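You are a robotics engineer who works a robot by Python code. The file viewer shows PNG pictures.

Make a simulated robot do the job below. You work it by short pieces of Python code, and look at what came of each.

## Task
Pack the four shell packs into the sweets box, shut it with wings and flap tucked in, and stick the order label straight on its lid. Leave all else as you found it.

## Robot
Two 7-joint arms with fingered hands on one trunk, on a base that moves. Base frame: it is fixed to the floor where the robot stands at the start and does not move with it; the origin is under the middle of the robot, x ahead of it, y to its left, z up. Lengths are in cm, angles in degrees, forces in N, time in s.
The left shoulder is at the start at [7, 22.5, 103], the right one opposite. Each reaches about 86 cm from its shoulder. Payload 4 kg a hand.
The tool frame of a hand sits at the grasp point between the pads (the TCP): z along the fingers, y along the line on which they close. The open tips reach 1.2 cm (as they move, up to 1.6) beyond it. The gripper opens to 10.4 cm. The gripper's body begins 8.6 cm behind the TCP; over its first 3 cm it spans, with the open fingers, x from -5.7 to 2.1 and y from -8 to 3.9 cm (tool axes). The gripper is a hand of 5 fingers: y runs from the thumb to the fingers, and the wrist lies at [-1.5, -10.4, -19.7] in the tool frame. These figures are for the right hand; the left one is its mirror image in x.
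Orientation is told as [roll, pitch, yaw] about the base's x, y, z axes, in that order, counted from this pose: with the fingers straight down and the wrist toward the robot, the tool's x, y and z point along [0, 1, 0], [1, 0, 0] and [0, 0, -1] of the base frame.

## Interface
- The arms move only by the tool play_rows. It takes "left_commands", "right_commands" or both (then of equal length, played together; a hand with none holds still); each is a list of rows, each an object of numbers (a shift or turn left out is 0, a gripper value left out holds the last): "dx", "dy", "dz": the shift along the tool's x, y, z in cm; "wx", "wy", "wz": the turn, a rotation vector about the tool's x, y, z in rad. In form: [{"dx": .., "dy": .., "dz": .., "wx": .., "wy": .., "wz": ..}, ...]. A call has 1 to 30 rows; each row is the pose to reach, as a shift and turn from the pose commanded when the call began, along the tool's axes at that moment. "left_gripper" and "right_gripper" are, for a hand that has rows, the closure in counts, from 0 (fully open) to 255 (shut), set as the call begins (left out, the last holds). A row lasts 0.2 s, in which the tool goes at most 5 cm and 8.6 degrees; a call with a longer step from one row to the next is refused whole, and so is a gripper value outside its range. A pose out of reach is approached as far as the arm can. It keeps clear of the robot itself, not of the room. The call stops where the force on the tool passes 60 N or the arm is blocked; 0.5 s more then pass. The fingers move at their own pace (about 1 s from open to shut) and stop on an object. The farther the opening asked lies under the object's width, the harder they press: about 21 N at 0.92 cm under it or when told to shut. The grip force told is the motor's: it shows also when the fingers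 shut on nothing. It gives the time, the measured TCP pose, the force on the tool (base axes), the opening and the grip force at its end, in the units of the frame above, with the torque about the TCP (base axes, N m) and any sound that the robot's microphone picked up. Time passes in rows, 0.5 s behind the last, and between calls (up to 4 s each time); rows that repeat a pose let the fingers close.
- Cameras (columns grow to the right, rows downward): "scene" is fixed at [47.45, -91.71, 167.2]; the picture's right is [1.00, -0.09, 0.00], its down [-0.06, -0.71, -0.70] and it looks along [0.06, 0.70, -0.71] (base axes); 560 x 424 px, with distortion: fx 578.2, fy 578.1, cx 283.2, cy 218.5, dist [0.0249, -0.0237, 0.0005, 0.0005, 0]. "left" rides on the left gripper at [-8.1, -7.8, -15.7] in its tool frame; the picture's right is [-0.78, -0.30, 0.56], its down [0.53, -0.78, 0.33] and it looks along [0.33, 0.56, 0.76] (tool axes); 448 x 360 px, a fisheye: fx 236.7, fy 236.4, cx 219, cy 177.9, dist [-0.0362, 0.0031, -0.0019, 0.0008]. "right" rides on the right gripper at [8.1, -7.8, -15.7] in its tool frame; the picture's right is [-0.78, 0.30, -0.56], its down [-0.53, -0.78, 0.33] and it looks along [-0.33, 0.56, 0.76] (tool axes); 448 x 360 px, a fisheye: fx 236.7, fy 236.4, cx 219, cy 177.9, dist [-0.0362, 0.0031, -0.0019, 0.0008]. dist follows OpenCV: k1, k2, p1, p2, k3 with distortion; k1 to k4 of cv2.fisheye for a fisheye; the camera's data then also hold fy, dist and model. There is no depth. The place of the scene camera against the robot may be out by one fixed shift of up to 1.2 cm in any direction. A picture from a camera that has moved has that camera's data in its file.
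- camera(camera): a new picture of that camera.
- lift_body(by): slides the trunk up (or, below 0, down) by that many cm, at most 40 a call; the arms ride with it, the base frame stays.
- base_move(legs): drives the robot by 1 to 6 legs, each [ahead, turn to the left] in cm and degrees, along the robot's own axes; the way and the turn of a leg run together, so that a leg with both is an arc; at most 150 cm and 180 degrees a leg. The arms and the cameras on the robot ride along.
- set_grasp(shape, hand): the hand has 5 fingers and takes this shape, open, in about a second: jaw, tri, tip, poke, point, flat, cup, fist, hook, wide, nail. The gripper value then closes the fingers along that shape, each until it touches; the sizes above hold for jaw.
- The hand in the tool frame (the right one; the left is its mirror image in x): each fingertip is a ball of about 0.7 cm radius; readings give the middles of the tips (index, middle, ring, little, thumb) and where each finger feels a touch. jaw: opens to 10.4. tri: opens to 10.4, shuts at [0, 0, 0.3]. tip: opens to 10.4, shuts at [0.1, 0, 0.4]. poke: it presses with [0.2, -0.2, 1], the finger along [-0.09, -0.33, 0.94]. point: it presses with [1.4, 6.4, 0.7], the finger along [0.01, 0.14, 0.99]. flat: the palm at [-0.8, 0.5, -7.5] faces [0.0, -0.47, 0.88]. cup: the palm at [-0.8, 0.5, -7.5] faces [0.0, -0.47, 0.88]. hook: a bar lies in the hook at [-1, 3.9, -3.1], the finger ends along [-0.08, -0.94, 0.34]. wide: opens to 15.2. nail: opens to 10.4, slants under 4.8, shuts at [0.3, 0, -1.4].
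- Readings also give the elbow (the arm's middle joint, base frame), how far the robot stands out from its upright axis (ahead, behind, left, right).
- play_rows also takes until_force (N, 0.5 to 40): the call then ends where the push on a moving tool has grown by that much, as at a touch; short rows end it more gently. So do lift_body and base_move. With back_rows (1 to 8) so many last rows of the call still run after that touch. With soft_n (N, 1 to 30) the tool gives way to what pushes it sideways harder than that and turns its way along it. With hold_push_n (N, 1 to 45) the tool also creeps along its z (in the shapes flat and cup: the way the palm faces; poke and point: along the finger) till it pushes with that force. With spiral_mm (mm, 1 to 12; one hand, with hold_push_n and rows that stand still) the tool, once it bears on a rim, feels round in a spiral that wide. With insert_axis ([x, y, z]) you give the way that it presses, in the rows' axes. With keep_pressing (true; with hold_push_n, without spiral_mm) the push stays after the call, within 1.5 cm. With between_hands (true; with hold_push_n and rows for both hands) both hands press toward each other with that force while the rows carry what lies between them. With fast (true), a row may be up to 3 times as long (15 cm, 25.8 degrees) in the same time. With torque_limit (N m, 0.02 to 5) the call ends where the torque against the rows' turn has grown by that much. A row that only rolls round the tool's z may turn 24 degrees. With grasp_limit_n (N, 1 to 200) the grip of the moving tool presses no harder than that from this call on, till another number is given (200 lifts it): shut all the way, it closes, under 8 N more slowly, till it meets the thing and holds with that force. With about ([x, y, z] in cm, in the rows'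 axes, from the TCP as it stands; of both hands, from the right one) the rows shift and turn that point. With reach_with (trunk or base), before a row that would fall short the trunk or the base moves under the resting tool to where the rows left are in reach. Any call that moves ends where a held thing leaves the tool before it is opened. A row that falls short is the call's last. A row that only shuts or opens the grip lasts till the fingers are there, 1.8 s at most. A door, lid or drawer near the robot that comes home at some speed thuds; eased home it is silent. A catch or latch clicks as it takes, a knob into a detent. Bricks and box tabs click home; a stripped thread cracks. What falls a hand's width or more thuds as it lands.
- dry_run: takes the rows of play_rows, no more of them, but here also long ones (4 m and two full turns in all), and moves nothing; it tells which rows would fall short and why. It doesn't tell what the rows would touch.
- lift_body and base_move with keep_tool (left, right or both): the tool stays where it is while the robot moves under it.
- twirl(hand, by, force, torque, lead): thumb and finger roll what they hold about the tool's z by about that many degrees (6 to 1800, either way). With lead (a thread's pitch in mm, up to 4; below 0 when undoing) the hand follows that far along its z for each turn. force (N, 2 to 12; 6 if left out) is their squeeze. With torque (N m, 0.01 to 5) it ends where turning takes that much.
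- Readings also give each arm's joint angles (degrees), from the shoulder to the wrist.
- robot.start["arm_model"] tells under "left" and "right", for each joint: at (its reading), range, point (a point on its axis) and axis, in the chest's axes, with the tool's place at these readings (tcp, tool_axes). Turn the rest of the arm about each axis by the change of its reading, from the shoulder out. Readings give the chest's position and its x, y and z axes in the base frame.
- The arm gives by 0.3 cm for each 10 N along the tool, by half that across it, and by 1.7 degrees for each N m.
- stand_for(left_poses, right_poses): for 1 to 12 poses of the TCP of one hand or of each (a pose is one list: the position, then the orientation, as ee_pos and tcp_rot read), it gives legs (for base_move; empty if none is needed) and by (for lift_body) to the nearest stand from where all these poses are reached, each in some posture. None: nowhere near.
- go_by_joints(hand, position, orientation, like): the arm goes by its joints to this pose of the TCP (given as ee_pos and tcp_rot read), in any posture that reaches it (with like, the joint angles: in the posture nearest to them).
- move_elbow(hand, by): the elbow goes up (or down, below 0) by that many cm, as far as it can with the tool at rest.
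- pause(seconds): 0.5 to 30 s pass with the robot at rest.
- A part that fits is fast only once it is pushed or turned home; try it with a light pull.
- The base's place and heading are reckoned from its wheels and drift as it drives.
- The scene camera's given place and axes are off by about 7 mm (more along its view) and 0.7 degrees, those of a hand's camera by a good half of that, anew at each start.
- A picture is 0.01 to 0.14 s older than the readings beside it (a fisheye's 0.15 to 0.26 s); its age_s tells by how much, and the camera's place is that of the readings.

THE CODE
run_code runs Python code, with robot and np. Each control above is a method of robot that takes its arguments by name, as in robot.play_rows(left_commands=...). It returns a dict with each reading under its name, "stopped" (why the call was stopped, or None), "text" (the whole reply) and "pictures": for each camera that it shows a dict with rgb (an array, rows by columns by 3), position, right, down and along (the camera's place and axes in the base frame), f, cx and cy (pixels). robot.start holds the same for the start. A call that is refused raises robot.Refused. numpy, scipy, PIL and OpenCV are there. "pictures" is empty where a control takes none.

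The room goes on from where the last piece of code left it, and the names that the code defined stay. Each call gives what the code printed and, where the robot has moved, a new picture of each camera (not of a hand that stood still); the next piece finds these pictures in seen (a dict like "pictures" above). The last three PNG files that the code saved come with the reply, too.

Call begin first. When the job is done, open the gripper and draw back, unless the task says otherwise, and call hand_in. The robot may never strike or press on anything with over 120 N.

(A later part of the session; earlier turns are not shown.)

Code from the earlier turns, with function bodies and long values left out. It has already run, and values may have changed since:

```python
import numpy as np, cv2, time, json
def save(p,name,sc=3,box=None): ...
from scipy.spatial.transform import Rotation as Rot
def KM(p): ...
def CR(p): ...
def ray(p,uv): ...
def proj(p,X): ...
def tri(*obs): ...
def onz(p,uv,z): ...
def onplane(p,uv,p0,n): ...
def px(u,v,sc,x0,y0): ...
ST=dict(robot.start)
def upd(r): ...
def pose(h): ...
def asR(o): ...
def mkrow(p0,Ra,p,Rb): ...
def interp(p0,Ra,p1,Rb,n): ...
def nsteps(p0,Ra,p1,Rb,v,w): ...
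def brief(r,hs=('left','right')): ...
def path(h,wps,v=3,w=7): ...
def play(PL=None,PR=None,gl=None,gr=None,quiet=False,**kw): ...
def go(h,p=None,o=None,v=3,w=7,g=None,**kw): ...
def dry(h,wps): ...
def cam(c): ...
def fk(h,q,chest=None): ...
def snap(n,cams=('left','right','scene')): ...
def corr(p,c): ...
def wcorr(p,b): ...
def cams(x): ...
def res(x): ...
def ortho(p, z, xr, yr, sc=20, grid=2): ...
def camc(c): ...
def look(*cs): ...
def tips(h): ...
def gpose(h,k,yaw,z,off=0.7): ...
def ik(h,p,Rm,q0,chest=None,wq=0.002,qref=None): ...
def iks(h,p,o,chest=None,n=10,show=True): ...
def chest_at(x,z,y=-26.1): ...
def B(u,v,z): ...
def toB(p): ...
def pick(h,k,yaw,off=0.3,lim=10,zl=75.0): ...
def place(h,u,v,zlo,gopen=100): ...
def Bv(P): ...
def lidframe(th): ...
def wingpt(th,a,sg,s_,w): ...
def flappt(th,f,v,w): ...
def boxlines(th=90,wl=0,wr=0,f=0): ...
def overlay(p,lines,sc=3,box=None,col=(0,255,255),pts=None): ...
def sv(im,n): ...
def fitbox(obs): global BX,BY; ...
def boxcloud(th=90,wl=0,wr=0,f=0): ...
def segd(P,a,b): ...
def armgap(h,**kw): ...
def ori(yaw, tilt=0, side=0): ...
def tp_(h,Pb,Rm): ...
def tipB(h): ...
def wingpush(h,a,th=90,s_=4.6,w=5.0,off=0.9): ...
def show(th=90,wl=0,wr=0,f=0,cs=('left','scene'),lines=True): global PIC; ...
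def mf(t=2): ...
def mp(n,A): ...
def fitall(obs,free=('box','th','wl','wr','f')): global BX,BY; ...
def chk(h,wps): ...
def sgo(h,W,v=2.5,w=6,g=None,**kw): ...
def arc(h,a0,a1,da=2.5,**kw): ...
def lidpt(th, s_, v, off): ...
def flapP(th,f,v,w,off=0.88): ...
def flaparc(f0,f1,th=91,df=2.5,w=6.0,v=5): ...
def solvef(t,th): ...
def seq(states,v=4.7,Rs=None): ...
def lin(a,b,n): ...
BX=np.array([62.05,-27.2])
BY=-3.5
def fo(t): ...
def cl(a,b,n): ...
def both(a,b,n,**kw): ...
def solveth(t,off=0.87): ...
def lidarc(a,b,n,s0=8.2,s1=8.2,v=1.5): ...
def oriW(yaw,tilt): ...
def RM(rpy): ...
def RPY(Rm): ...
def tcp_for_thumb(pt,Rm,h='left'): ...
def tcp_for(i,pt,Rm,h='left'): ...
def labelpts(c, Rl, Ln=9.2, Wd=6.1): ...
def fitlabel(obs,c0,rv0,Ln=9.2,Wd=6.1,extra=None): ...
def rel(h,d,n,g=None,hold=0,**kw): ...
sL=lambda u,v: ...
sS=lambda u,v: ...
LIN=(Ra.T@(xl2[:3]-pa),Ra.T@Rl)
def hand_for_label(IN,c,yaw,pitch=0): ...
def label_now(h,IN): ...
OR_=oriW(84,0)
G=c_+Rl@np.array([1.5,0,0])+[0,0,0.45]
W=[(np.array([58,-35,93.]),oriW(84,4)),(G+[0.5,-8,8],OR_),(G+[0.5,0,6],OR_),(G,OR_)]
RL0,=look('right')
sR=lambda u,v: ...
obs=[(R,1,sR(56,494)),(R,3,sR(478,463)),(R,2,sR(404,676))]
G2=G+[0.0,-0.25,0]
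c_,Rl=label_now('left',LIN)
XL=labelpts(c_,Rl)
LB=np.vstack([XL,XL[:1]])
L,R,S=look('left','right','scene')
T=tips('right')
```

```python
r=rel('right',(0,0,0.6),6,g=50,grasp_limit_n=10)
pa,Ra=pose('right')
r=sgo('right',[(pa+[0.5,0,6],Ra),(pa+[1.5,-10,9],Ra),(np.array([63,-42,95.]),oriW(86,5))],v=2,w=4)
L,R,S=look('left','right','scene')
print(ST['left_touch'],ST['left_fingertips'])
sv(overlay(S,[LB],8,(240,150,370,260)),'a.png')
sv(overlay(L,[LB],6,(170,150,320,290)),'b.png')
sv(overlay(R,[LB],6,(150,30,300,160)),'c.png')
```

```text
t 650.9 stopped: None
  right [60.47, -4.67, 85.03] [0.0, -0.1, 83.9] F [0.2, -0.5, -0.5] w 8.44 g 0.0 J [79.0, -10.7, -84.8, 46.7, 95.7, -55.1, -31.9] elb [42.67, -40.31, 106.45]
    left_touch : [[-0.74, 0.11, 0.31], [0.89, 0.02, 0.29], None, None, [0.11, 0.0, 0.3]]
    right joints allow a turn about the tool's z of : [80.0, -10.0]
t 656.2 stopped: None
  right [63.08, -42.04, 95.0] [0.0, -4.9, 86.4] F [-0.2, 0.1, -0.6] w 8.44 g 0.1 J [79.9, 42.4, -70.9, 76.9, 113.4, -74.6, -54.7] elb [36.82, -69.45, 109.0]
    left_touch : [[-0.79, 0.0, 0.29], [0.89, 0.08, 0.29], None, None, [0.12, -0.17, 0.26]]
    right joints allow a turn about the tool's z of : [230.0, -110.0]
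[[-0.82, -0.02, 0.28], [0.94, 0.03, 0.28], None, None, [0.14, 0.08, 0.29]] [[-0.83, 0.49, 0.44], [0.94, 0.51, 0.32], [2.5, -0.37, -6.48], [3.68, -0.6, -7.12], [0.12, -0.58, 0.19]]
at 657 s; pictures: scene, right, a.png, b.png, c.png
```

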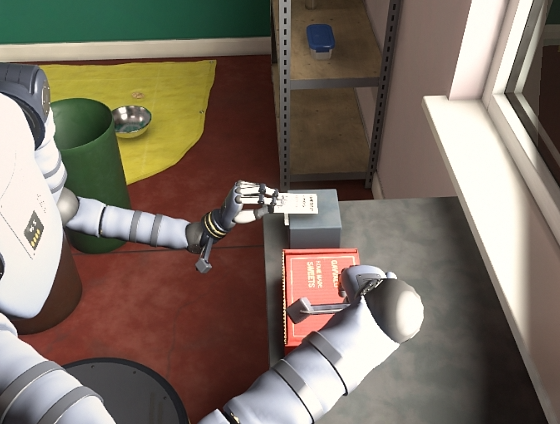

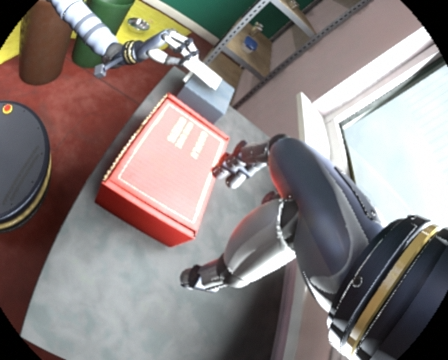

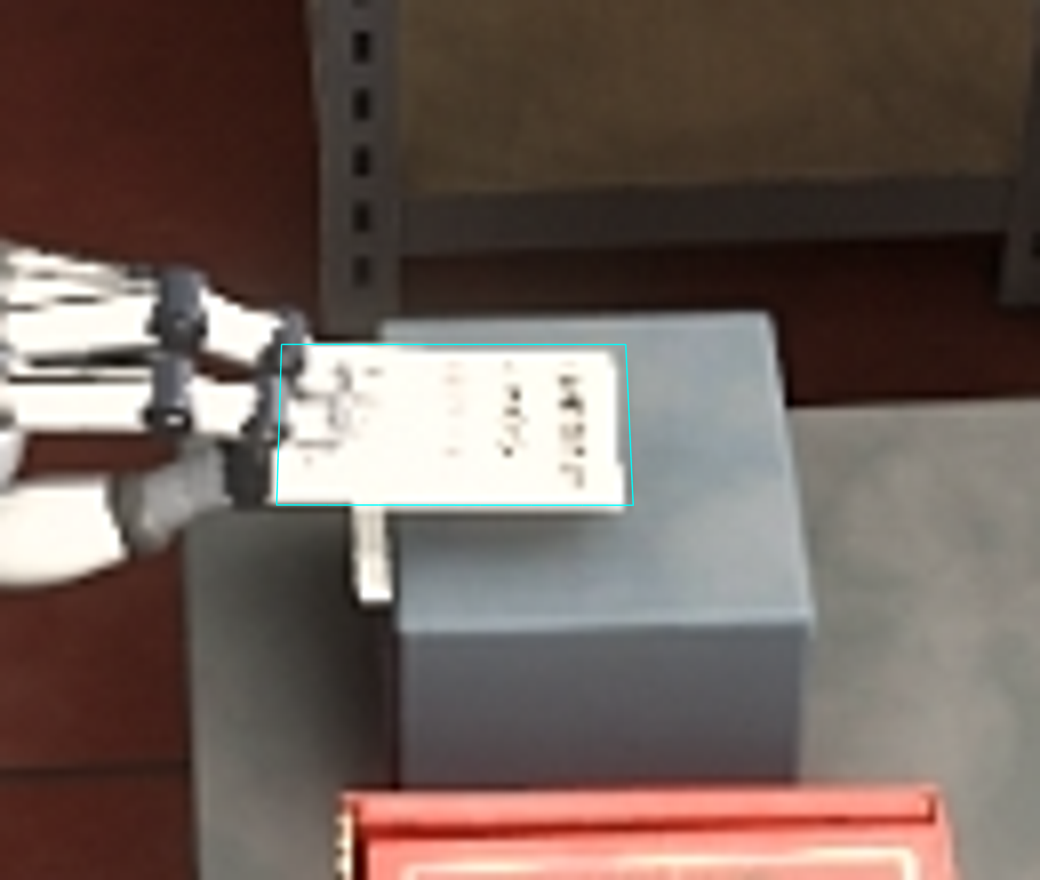

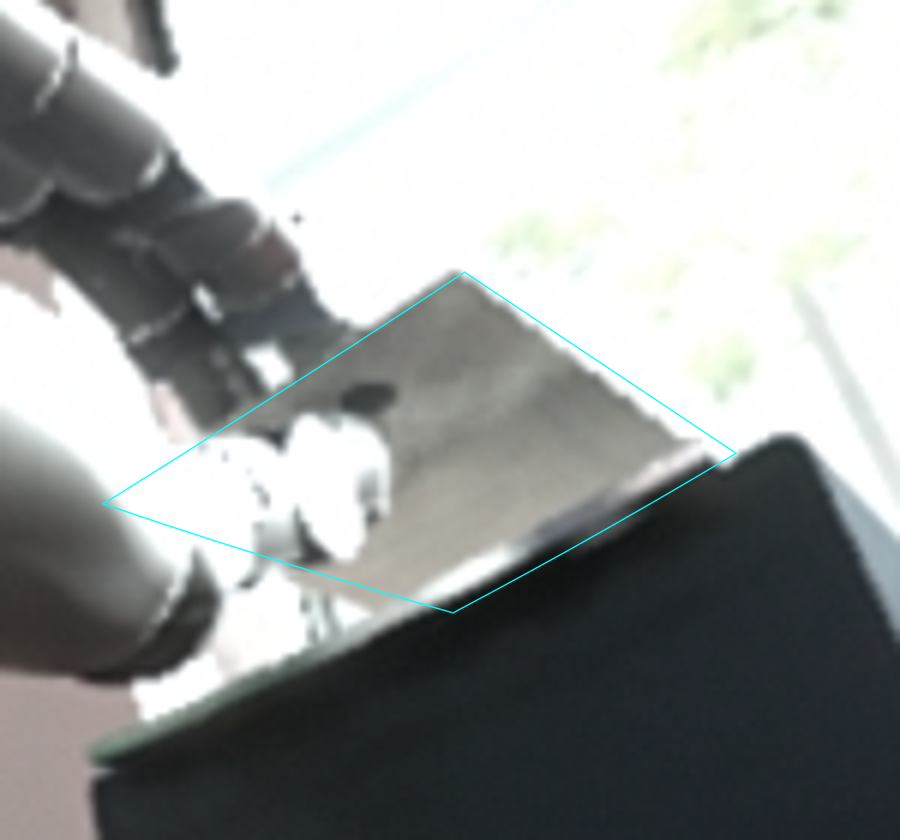

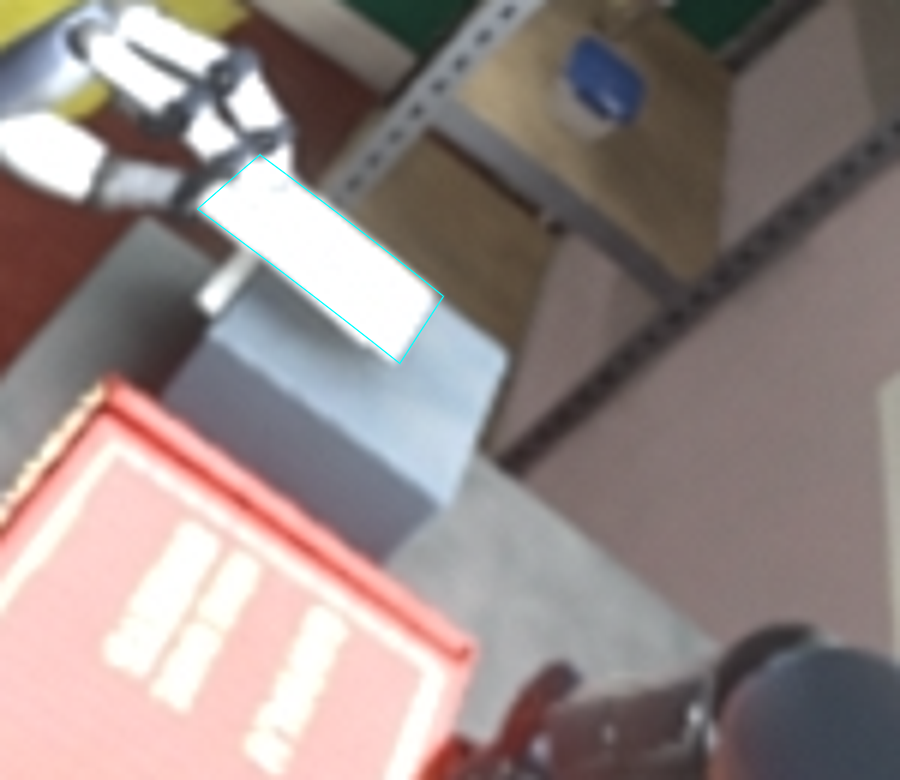

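```python
R1=R
r=sgo('right',[(np.array([63,-55,91.]),oriW(88,10))],v=2,w=4)
R,S=look('right','scene')
def orthoB(p,z,ur=(-9,9),vr=(-13,13),sc=30):
    us=ur[1]-(np.arange(int((ur[1]-ur[0])*sc))+.5)/sc;vs=vr[1]-(np.arange(int((vr[1]-vr[0])*sc))+.5)/sc
    UU,VV=np.meshgrid(us,vs,indexing='ij');o_=B(0,0,z);eu=B(1,0,z)-o_;ev=B(0,1,z)-o_
    X=o_+UU.ravel()[:,None]*eu+VV.ravel()[:,None]*ev
    uv=proj(p,X).reshape(*UU.shape,2).astype(np.float32)
    im=cv2.remap(p['rgb'],uv[...,0],uv[...,1],cv2.INTER_CUBIC).copy();ov=im.copy()
    for g_ in range(int(np.ceil(ur[0]/2))*2,int(ur[1])+1,2):
        v_=int((ur[1]-g_)*sc);cv2.line(ov,(0,v_),(im.shape[1],v_),(0,120,255),1)
        for m in(im,ov):cv2.putText(m,str(g_),(0,v_-2),0,0.4,(255,255,0),1)
    for g_ in range(int(np.ceil(vr[0]/2))*2,int(vr[1])+1,2):
        u_=int((vr[1]-g_)*sc);cv2.line(ov,(u_,0),(u_,im.shape[0]),(0,120,255),1)
        for m in(im,ov):cv2.putText(m,str(g_),(u_+1,10),0,0.4,(255,255,0),1)
    return cv2.addWeighted(im,0.7,ov,0.3,0)
sv(orthoB(R1,82.05,sc=36),'a.png');sv(orthoB(R,82.05,sc=36),'b.png');sv(orthoB(S,82.05,sc=36),'c.png');print(BX,BY)
```

```text
t 658.5 stopped: None
  right [63.21, -55.05, 91.08] [0.1, -9.9, 88.2] F [-0.9, -0.6, 0.1] w 8.44 g 0.0 J [74.6, 50.9, -68.9, 63.9, 123.1, -82.8, -77.8] elb [33.35, -72.78, 106.9]
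    left_touch : [[-0.81, -0.01, 0.28], [0.87, 0.06, 0.3], None, None, [0.14, -0.04, 0.25]]
    right joints allow a turn about the tool's z of : [240.0, -90.0]
[ 61.5  -27.24] -4.161318644492886
at 659 s; pictures: scene, right, a.png, b.png, c.png
```

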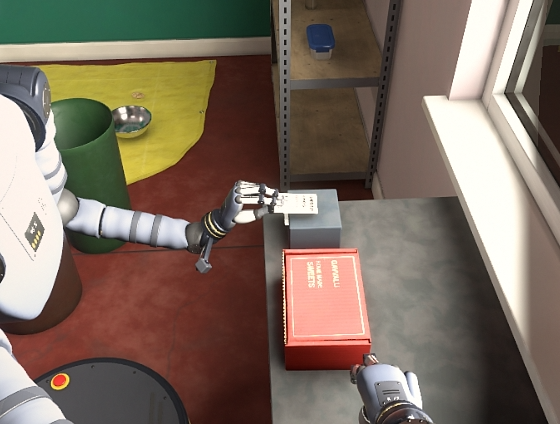

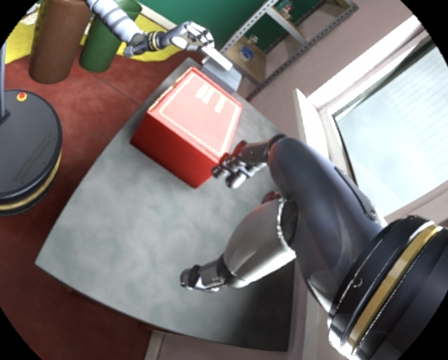

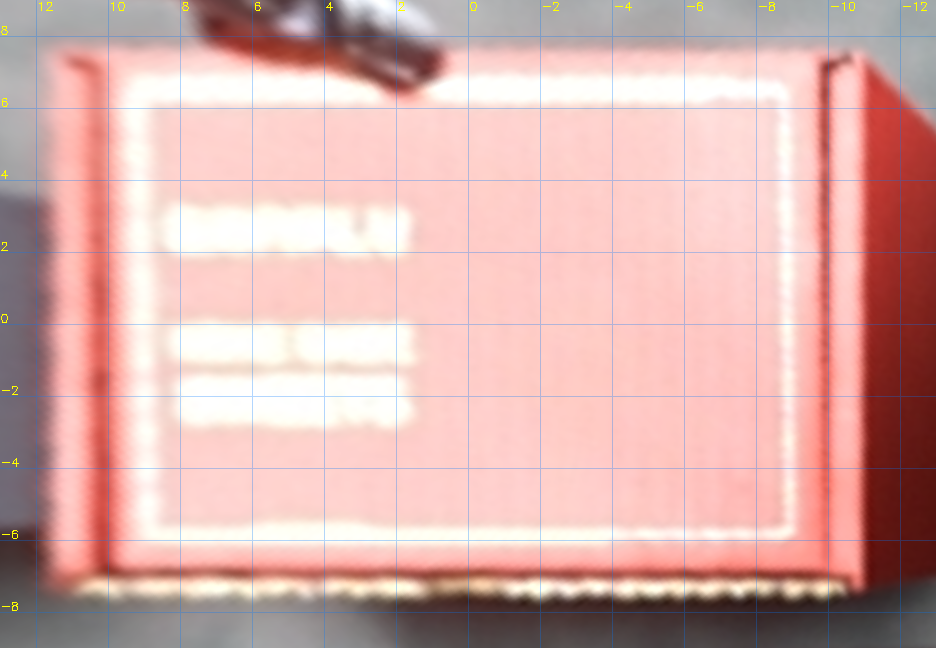

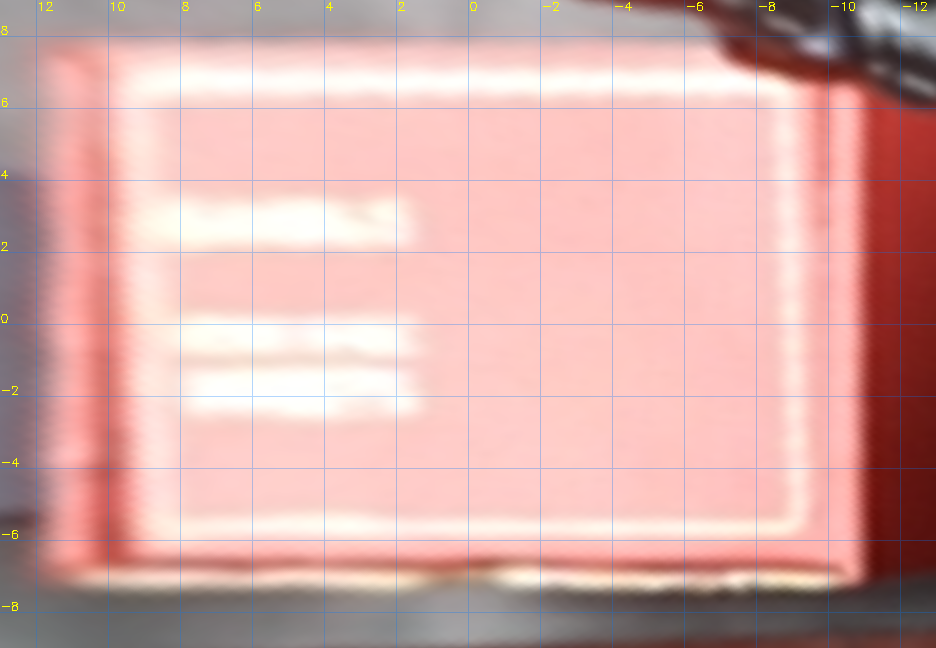

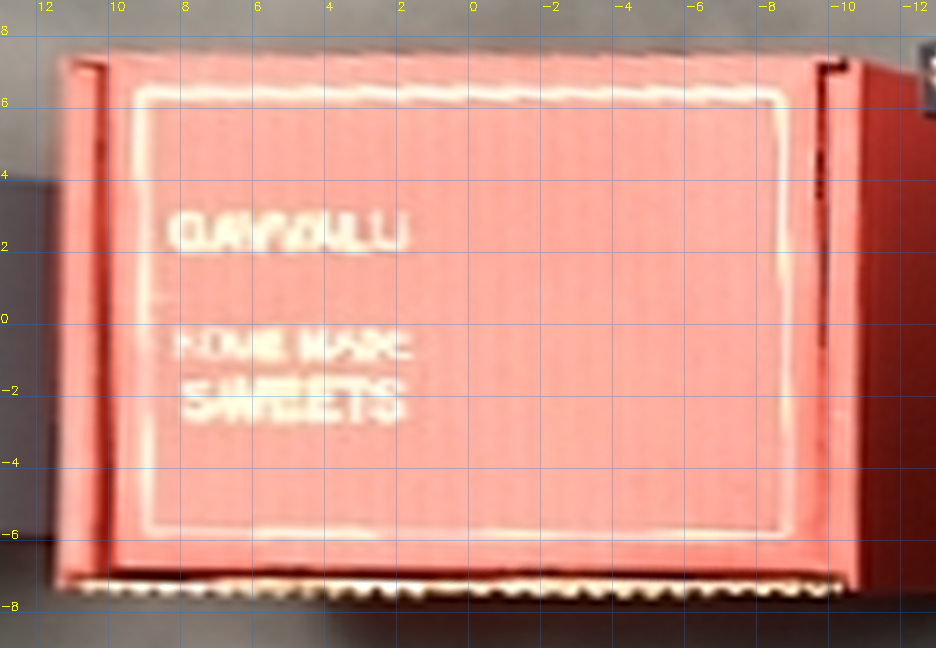

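```python
YAWL=-4.4
FAR=B(4.9,-3.9,82.25)
def lab_from_far(far,pitch,yaw=YAWL):
    Rw=Rot.from_euler('xyz',[0,pitch,yaw],degrees=True).as_matrix();return np.array(far)-Rw@np.array([4.6,0,0])
def hand_far(far,pitch,yaw=YAWL,IN=None): return hand_for_label(IN or LIN,lab_from_far(far,pitch,yaw),yaw,pitch)
w1=hand_for_label(LIN,(59,-4.5,88),-5,5)
w2=hand_for_label(LIN,(60.5,-16,90),-4.4,22)
w3=hand_far(FAR+[0,0,3],32)
for w_ in(w1,w2,w3):print(w_[0],RPY(w_[1]))
low=hand_far(FAR,32)
print(chk('left',[w1,w2,w3,low,(low[0]+[-0.5,0,-2.5],low[1]),(low[0]+[-8,0,-2],low[1])]))
r=sgo('left',[w1,w2,w3],v=1.5,w=3)
r=go('left',*w3)
L,R,S=look('left','right','scene')
c_,Rl=label_now('left',LIN);XL=labelpts(c_,Rl);LB=np.vstack([XL,XL[:1]])
sv(overlay(S,[LB],8,(250,230,380,360)),'a.png')
sv(overlay(L,[LB],6,(170,150,320,290)),'b.png')
sv(overlay(R,[LB],8,(130,60,250,180)),'c.png')
```

```text
[55.45 -4.27 88.33] [ 138.85  -88.91 -142.84]
[ 57.2  -15.83  91.35] [  3.52 -73.79  -7.01]
[ 59.2  -31.03  89.59] [  2.49 -63.8   -6.05]
True
t 665.9 stopped: None
  left [59.35, -31.06, 89.46] [2.2, -63.7, -5.7] F [0.7, 0.5, 0.8] w 0.0 g 8.0 J [26.5, 10.5, -66.9, 103.4, 113.3, 64.8, -100.5] elb [25.93, 0.01, 83.81]
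    left_touch : [[-0.93, 0.03, 0.27], [0.88, 0.05, 0.2], None, None, [0.02, -0.19, 0.32]]
    left joints allow a turn about the tool's z of : [70.0, -40.0]
t 666.5 stopped: None
  left [59.2, -30.8, 89.59] [2.3, -63.7, -5.6] F [0.7, 0.1, -0.7] w 0.0 g 8.1 J [26.2, 10.7, -66.9, 103.9, 113.3, 65.1, -100.9] elb [25.78, 0.37, 83.37]
    left_touch : [[-0.98, -0.04, 0.33], [0.9, -0.13, 0.2], None, None, [0.02, -0.1, 0.31]]
    left joints allow a turn about the tool's z of : [70.0, -40.0]
at 667 s; pictures: scene, left, a.png, b.png, c.png
```

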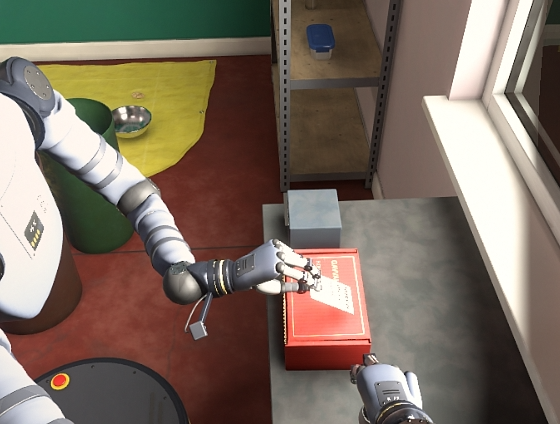

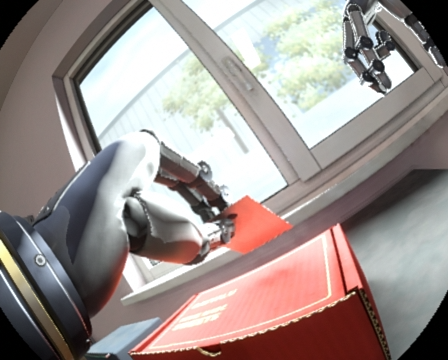

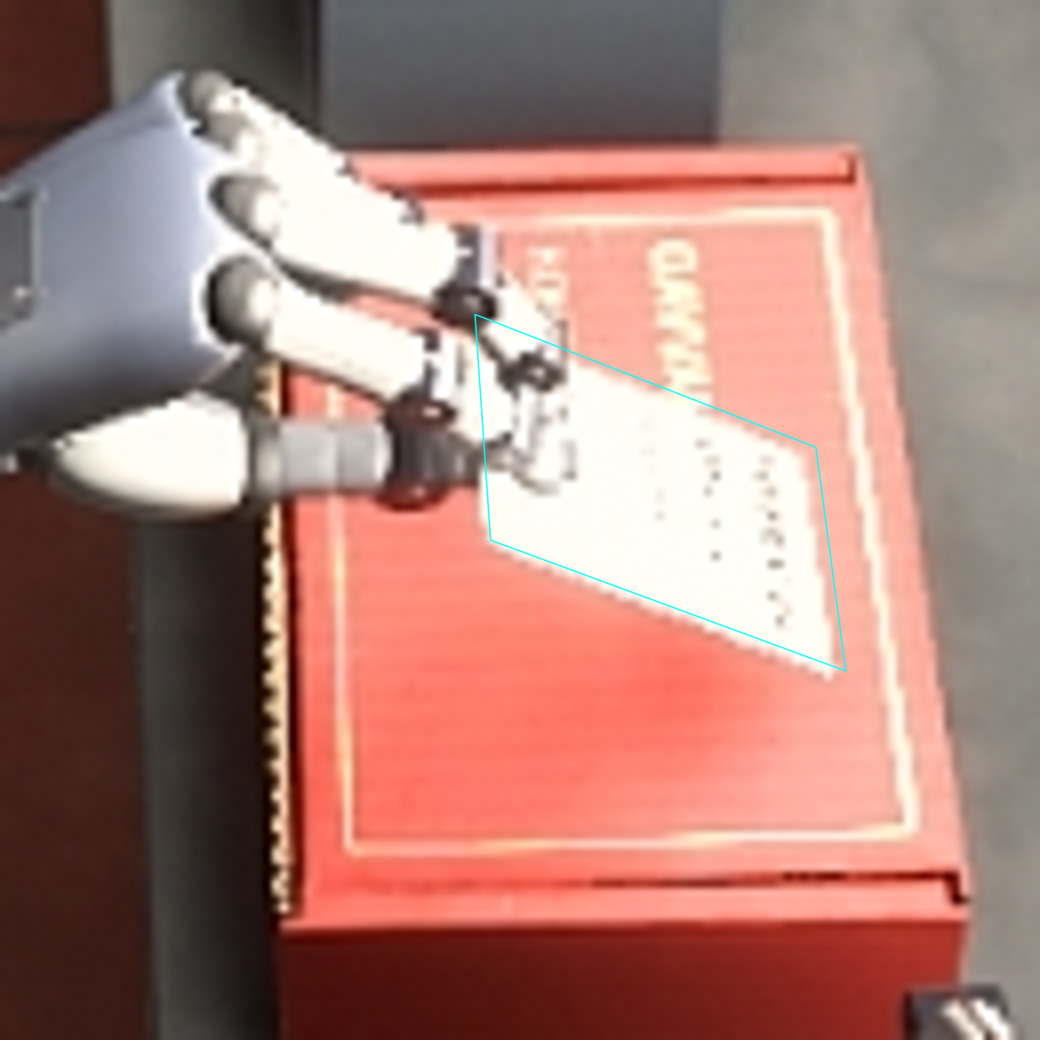

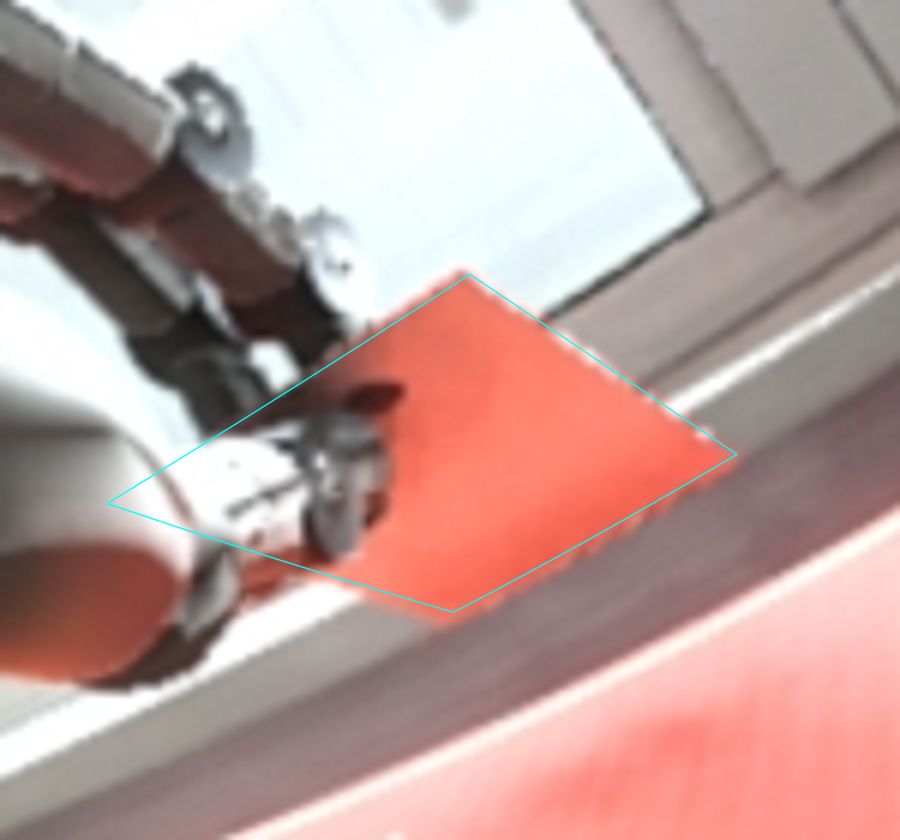

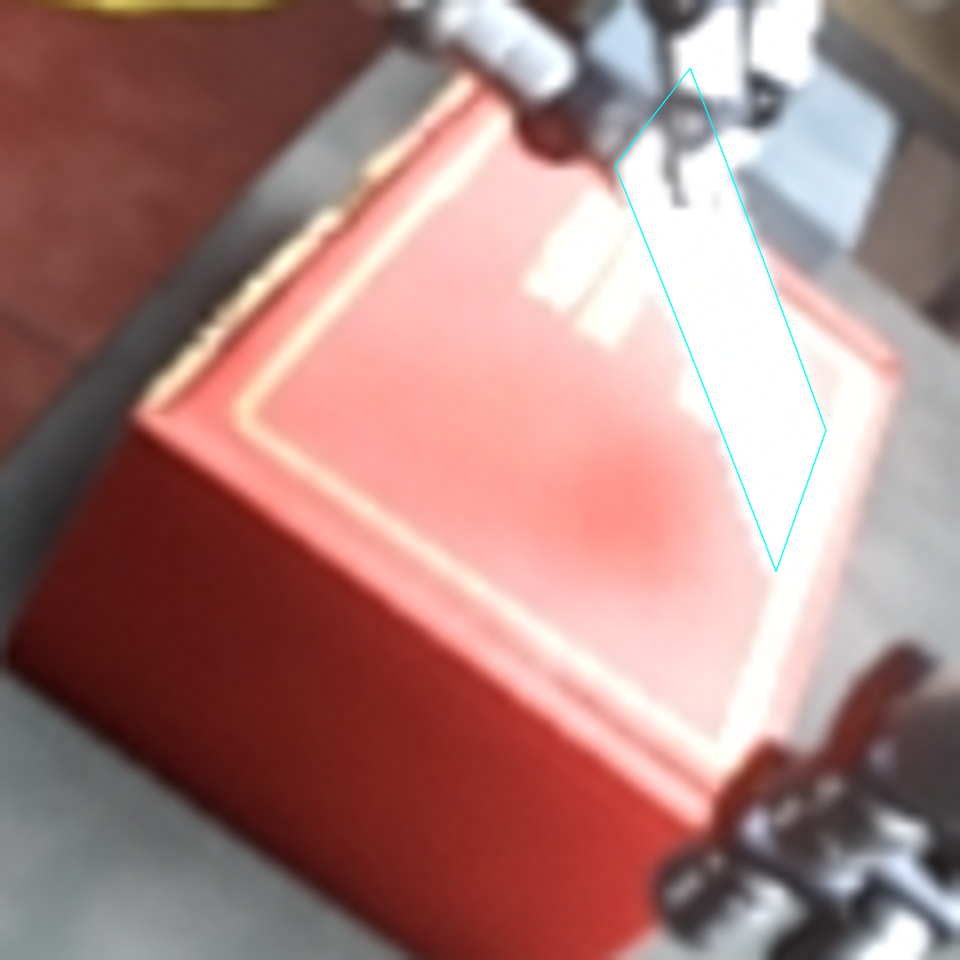

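```python
sL=lambda u,v:px(u,v,6,170,150);sS=lambda u,v:px(u,v,8,250,230)
obs=[(L,1,sL(463,268)),(L,2,sL(742,464)),(L,3,sL(449,627))]
pa,Ra=pose('left')
xl2,XL2=fitlabel(obs,c_,(0,33,-4.4),extra=lambda X,x:[10*(Ra.T@((X[0]+X[1])/2*0.85+(X[2]+X[3])/2*0.15-pa))[1]+0.5])
print((XL2-pa)@Ra)
xl,XL=fitlabel(obs+[(S,1,sS(484,538)),(S,2,sS(836,677)),(S,3,sS(802,447))],c_,(0,33,-4.4))
print((XL-pa)@Ra)
Rl=Rot.from_euler('xyz',(xl[3:]+xl2[3:])/2,degrees=True).as_matrix()
LIN=(Ra.T@((xl[:3]+xl2[:3])/2-pa),Ra.T@Rl)
w=hand_far(FAR+[0,0,0.45],33);print(w[0],RPY(w[1]))
r=sgo('left',[w],v=0.5,w=2);r=go('left',*w)
L,R,S=look('left','right','scene')
c_,Rl=label_now('left',LIN);XL=labelpts(c_,Rl);LB=np.vstack([XL,XL[:1]]);print([toB(x).round(2) for x in XL])
TG=np.array([B(-4.3,-0.85,82.0),B(-4.3,-6.95,82.0),B(4.9,-6.95,82.25),B(4.9,-0.85,82.25),B(-4.3,-0.85,82.0)])
sv(overlay(S,[TG],8,(250,240,380,360)),'a.png')
sv(overlay(L,[TG],5,(160,150,370,330)),'b.png')
sv(orthoB(S,82.25,sc=36),'c.png')
```

```text
label c [ 61.98 -30.93  87.63] rpy [-0.1 34.  -3.9] res [-0.  -0.2 -0.5  0.3  0.5 -0.3 -0.3]
[[ 58.38 -27.62  90.2 ]
 [ 57.97 -33.71  90.21]
 [ 65.57 -34.23  85.06]
 [ 65.99 -28.15  85.05]]
[[ 3.13  0.06 -1.19]
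 [-2.97  0.15 -1.27]
 [-3.11 -1.08  7.84]
 [ 2.99 -1.17  7.93]]
label c [ 62.03 -30.92  87.62] rpy [-0.2 33.9 -3.9] res [ 0.2  0.  -0.6  0.2  0.5 -0.4  0.1 -0.1 -0.4 -0.4 -0.1  0.4]
[[ 58.42 -27.61  90.17]
 [ 58.02 -33.7   90.19]
 [ 65.64 -34.22  85.07]
 [ 66.04 -28.13  85.04]]
[[ 3.14  0.06 -1.14]
 [-2.96  0.16 -1.22]
 [-3.09 -1.05  7.9 ]
 [ 3.   -1.16  7.98]]
[ 59.44 -31.04  87.1 ] [  2.71 -64.63  -6.56]
t 668.4 stopped: None
  left [59.39, -31.09, 87.27] [2.3, -64.6, -6.0] F [-0.4, -0.4, 0.1] w 0.0 g 8.3 J [25.5, 10.6, -68.1, 99.4, 108.9, 63.9, -95.0] elb [25.37, 0.39, 83.26]
    left_touch : [[-0.94, 0.01, 0.38], [0.94, -0.07, 0.19], None, None, [0.0, -0.05, 0.36]]
    left joints allow a turn about the tool's z of : [80.0, -40.0]
t 669.1 stopped: None
  left [59.5, -31.22, 87.1] [3.6, -64.7, -7.8] F [0.0, 0.8, 0.0] w 0.0 g 8.1 J [25.6, 11.1, -68.2, 99.5, 109.1, 63.3, -95.0] elb [25.36, 0.77, 83.49]
    left_touch : [[-0.85, -0.01, 0.28], [0.9, -0.03, 0.14], None, None, [-0.06, -0.04, 0.33]]
    left joints allow a turn about the tool's z of : [80.0, -40.0]
[array([-2.69, -0.99, 87.71]), array([-2.76, -7.09, 87.68]), array([ 4.95, -7.15, 82.67]), array([ 5.02, -1.05, 82.7 ])]
at 670 s; pictures: scene, left, a.png, b.png, c.png
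```

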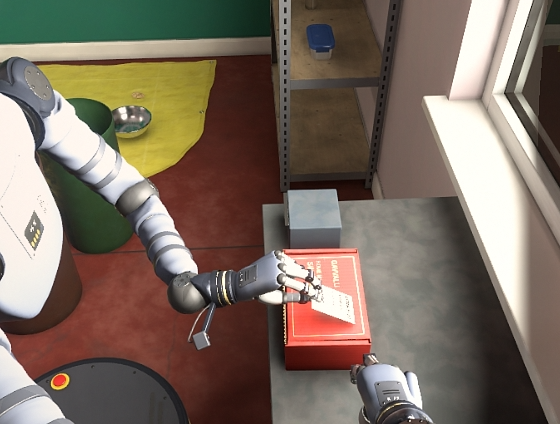

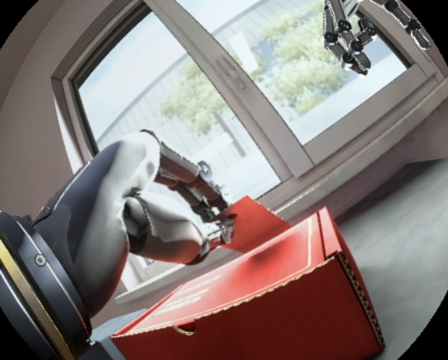

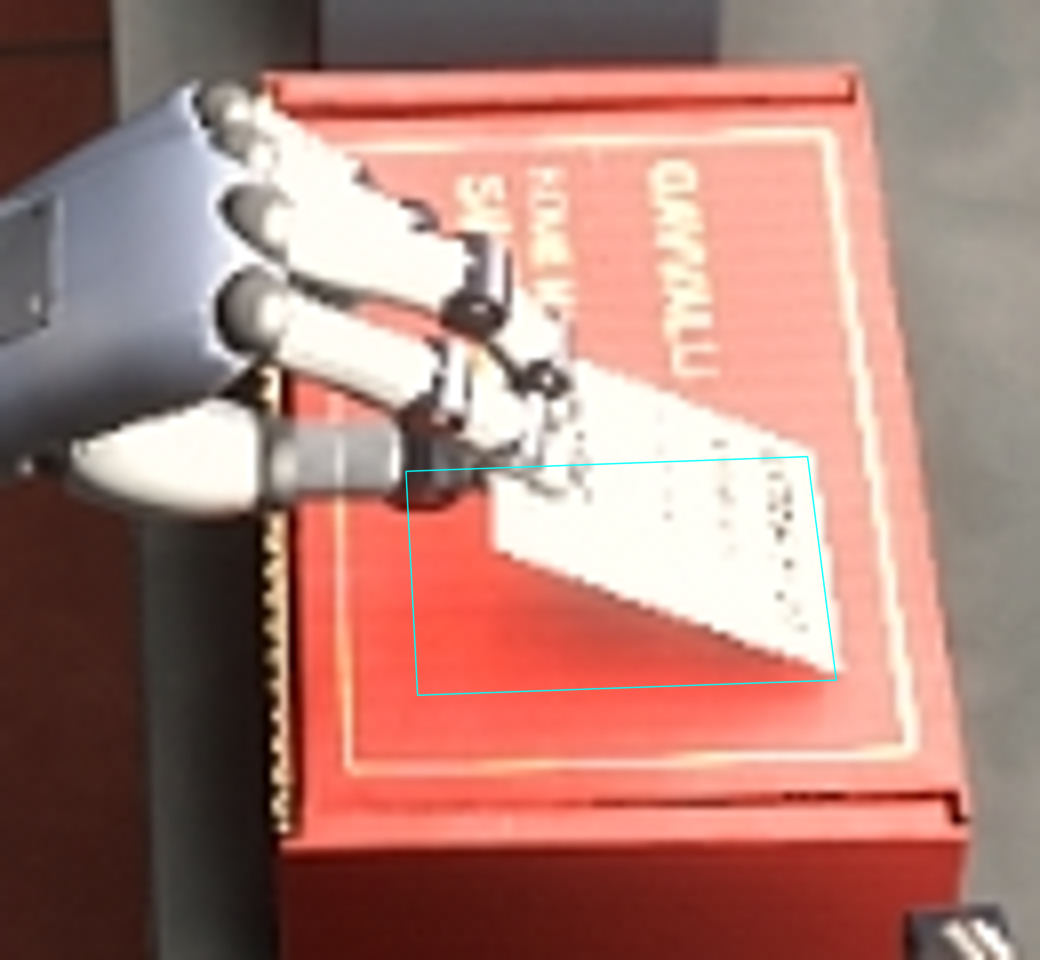

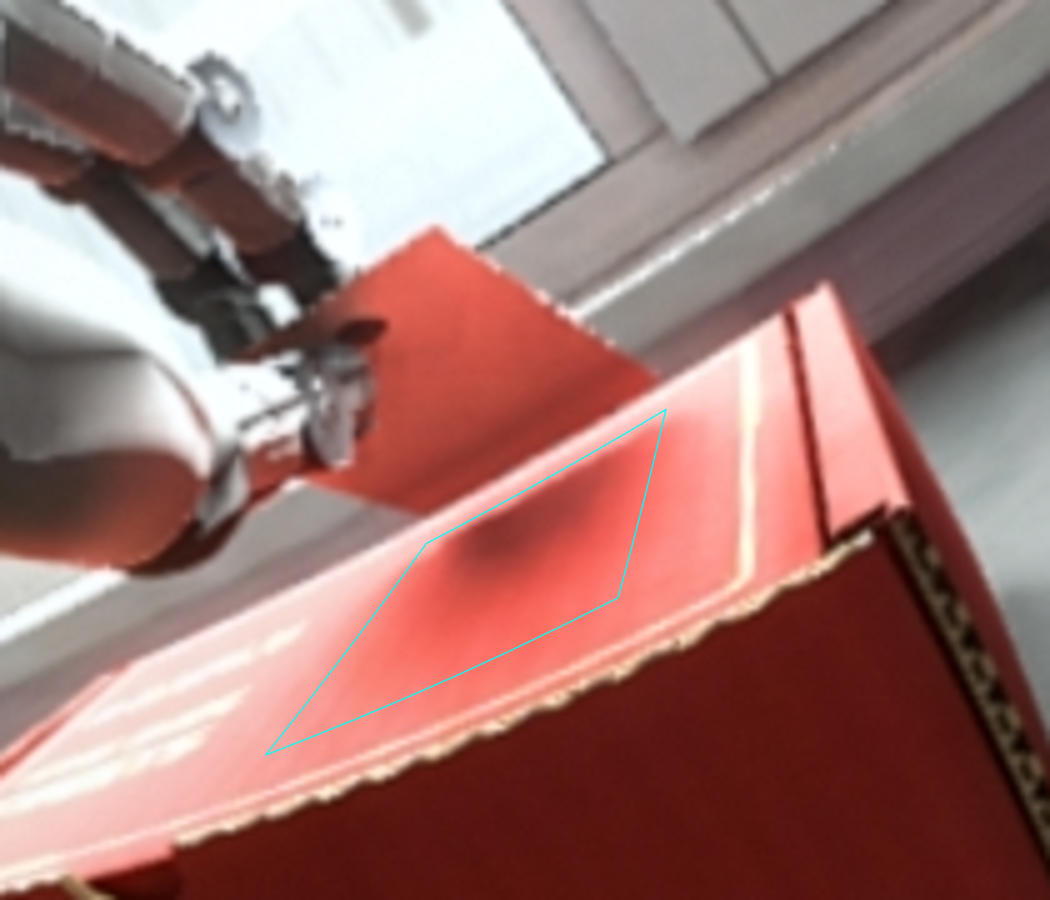

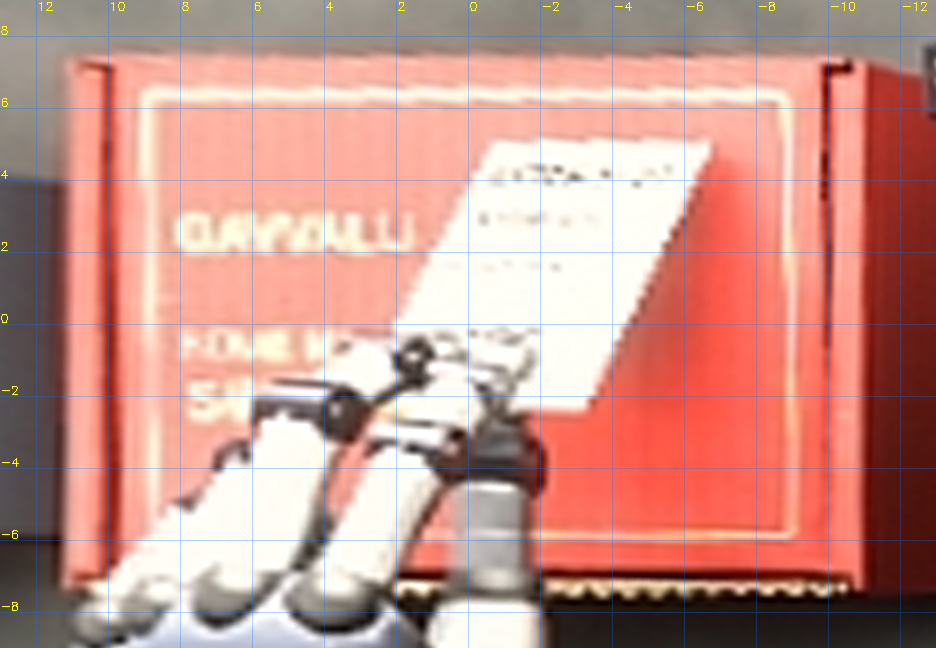

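```python
EU=B(1,0,0)-B(0,0,0);EV=B(0,1,0)-B(0,0,0);EZ=np.array([0,0,1.])
def relpath(h,ds,g=None,**kw):
    p_,Rm_=pose(h);rows=[]
    for d in ds:
        dd=Rm_.T@np.array(d,float);rows.append(dict(dx=float(dd[0]),dy=float(dd[1]),dz=float(dd[2])))
    a_={h+'_commands':rows}
    if g is not None:a_[h+'_gripper']=g
    r_=upd(robot.play_rows(**a_,**kw));brief(r_,[h]);return r_
d0=-0.45*EZ-0.08*EU+0.1*EV
ds=[d0*t for t in np.arange(1,5)/4]
for th in np.linspace(33,24,9)[1:]:
    ds.append(d0-EU*7.7*(np.cos(np.radians(th))-np.cos(np.radians(33)))+EZ*7.7*(np.sin(np.radians(th))-np.sin(np.radians(33))))
r=relpath('left',ds,until_force=2.5)
mf(0.5)
L,R,S=look('left','right','scene');print([toB(t).round(2) for t in tips('left')[[0,1,4]]])
sv(overlay(S,[TG],8,(250,240,380,360)),'a.png')
sv(overlay(L,[TG],5,(160,150,370,330)),'b.png')
sv(orthoB(S,82.25,sc=36),'c.png')
```

```text
t 672.4 stopped: None
  left [58.87, -31.03, 85.53] [3.6, -64.6, -7.6] F [0.5, 0.5, 0.1] w 0.0 g 8.2 J [24.4, 11.4, -69.0, 98.0, 106.7, 63.5, -92.5] elb [24.86, 0.79, 82.93]
    left_touch : [[-0.94, -0.04, 0.26], [0.87, 0.01, 0.32], None, None, [0.0, -0.15, 0.21]]
    left joints allow a turn about the tool's z of : [80.0, -40.0]
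meanF L [-0.22, -0.09, 0.49] R [-0.02, 0.47, -0.1] touch [[-0.89, 0.0, 0.29], [0.84, -0.05, 0.23], None, None, [-0.08, -0.14, 0.24]] None
[array([-1.85, -4.96, 85.81]), array([-1.85, -3.2 , 85.89]), array([-2.4 , -3.95, 84.93])]
at 673 s; pictures: scene, left, a.png, b.png, c.png
```

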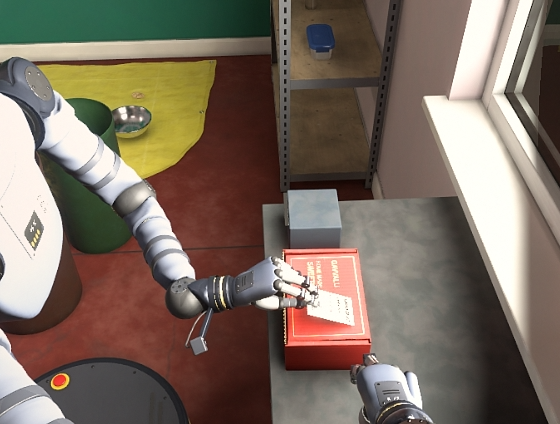

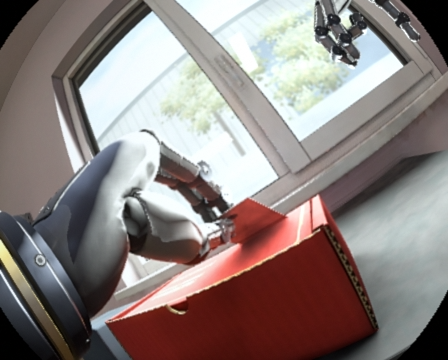

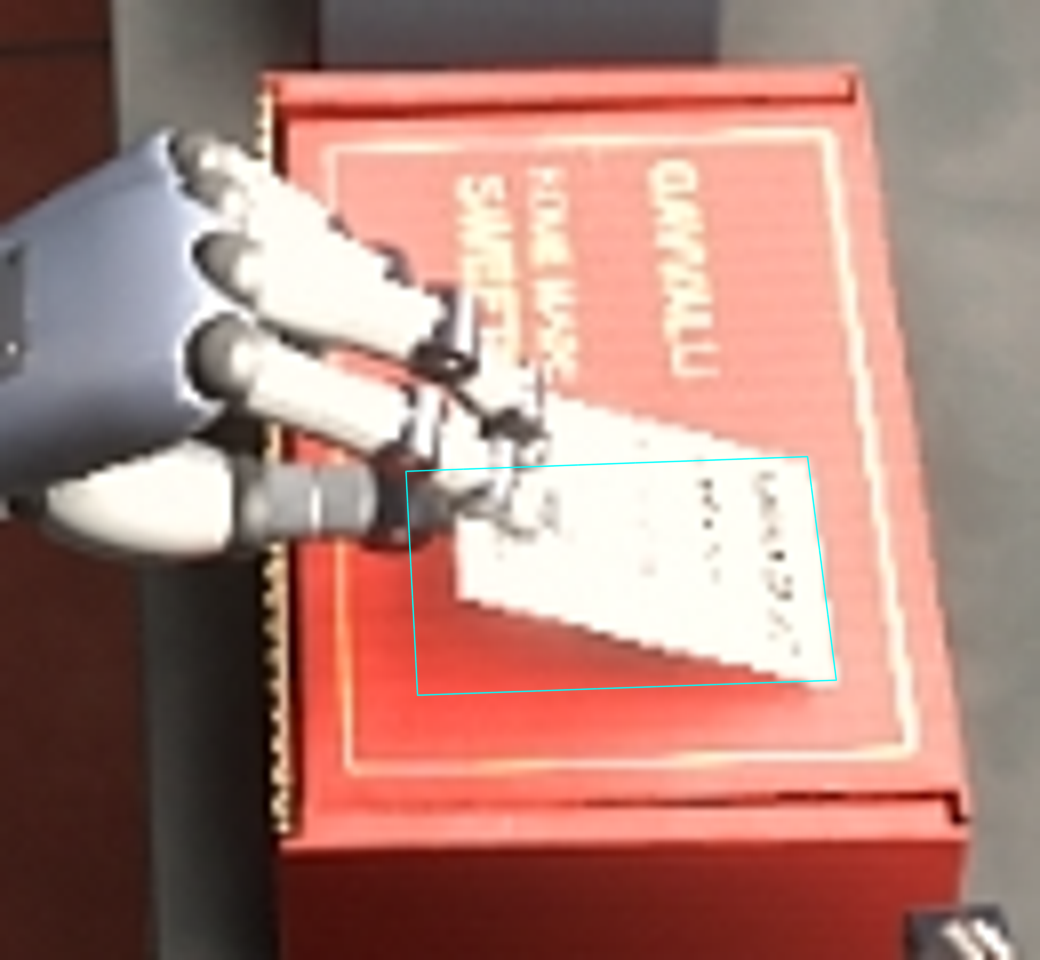

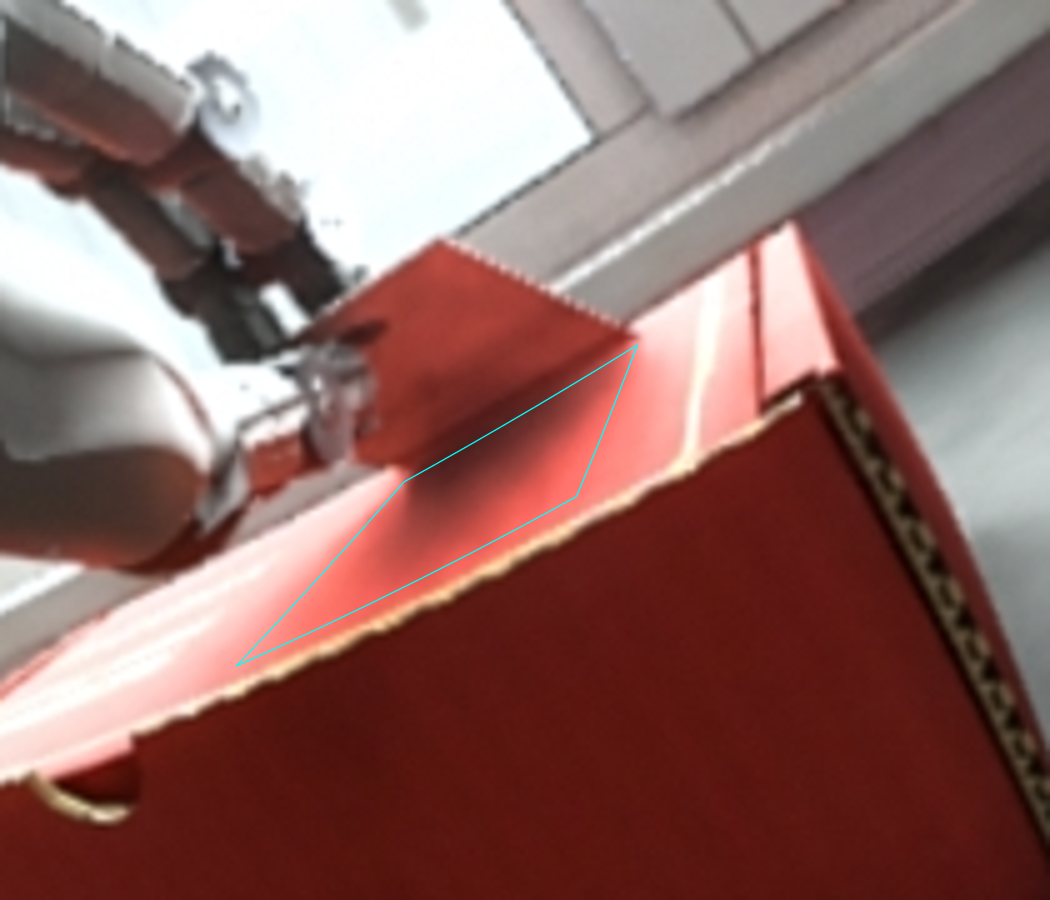

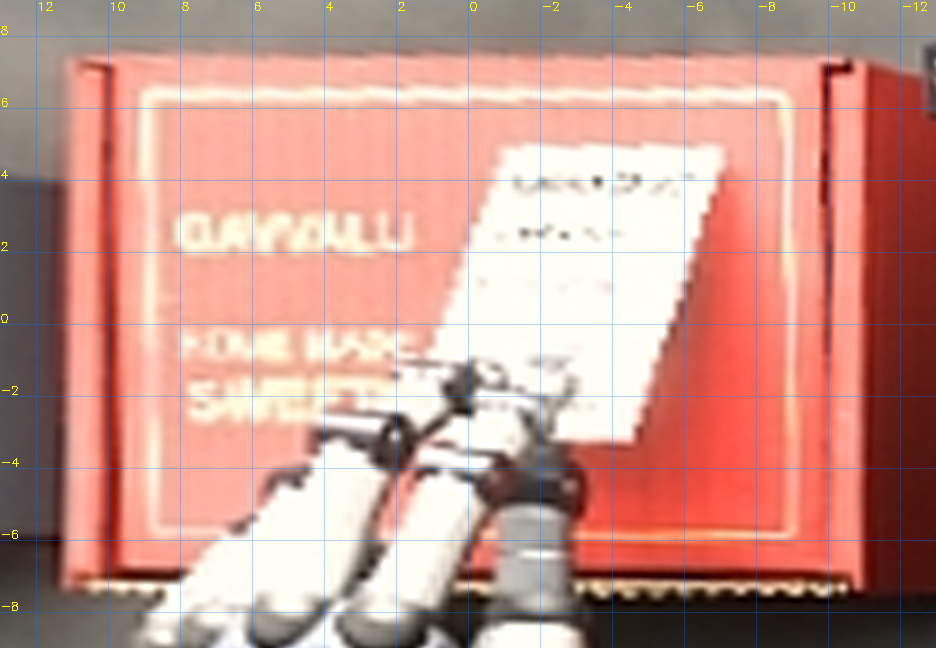

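```python
r=relpath('left',[(0,0,0)]*5,g=222)
L,R,S=look('left','right','scene');print([toB(t).round(2) for t in tips('left')[[0,1,4]]])
sv(overlay(S,[TG],8,(250,240,380,360)),'a.png')
sv(overlay(L,[TG],5,(160,150,370,330)),'b.png')
sv(orthoB(S,82.25,sc=36),'c.png')
```

```text
t 675.4 stopped: None
  left [58.87, -31.05, 85.54] [3.4, -64.8, -7.8] F [0.1, -0.1, 1.3] w 1.4 g 0.0 J [24.4, 11.3, -69.0, 98.0, 106.8, 63.5, -92.5] elb [24.86, 0.79, 82.93]
    left_mean force : [0.18, 0.04, 0.0]
    right_mean force : [0.08, 0.04, 0.01]
    left joints allow a turn about the tool's z of : [80.0, -40.0]
[array([-1.53, -4.93, 86.58]), array([-1.4 , -3.2 , 86.57]), array([-2.75, -3.91, 84.1 ])]
at 676 s; pictures: scene, left, a.png, b.png, c.png
```

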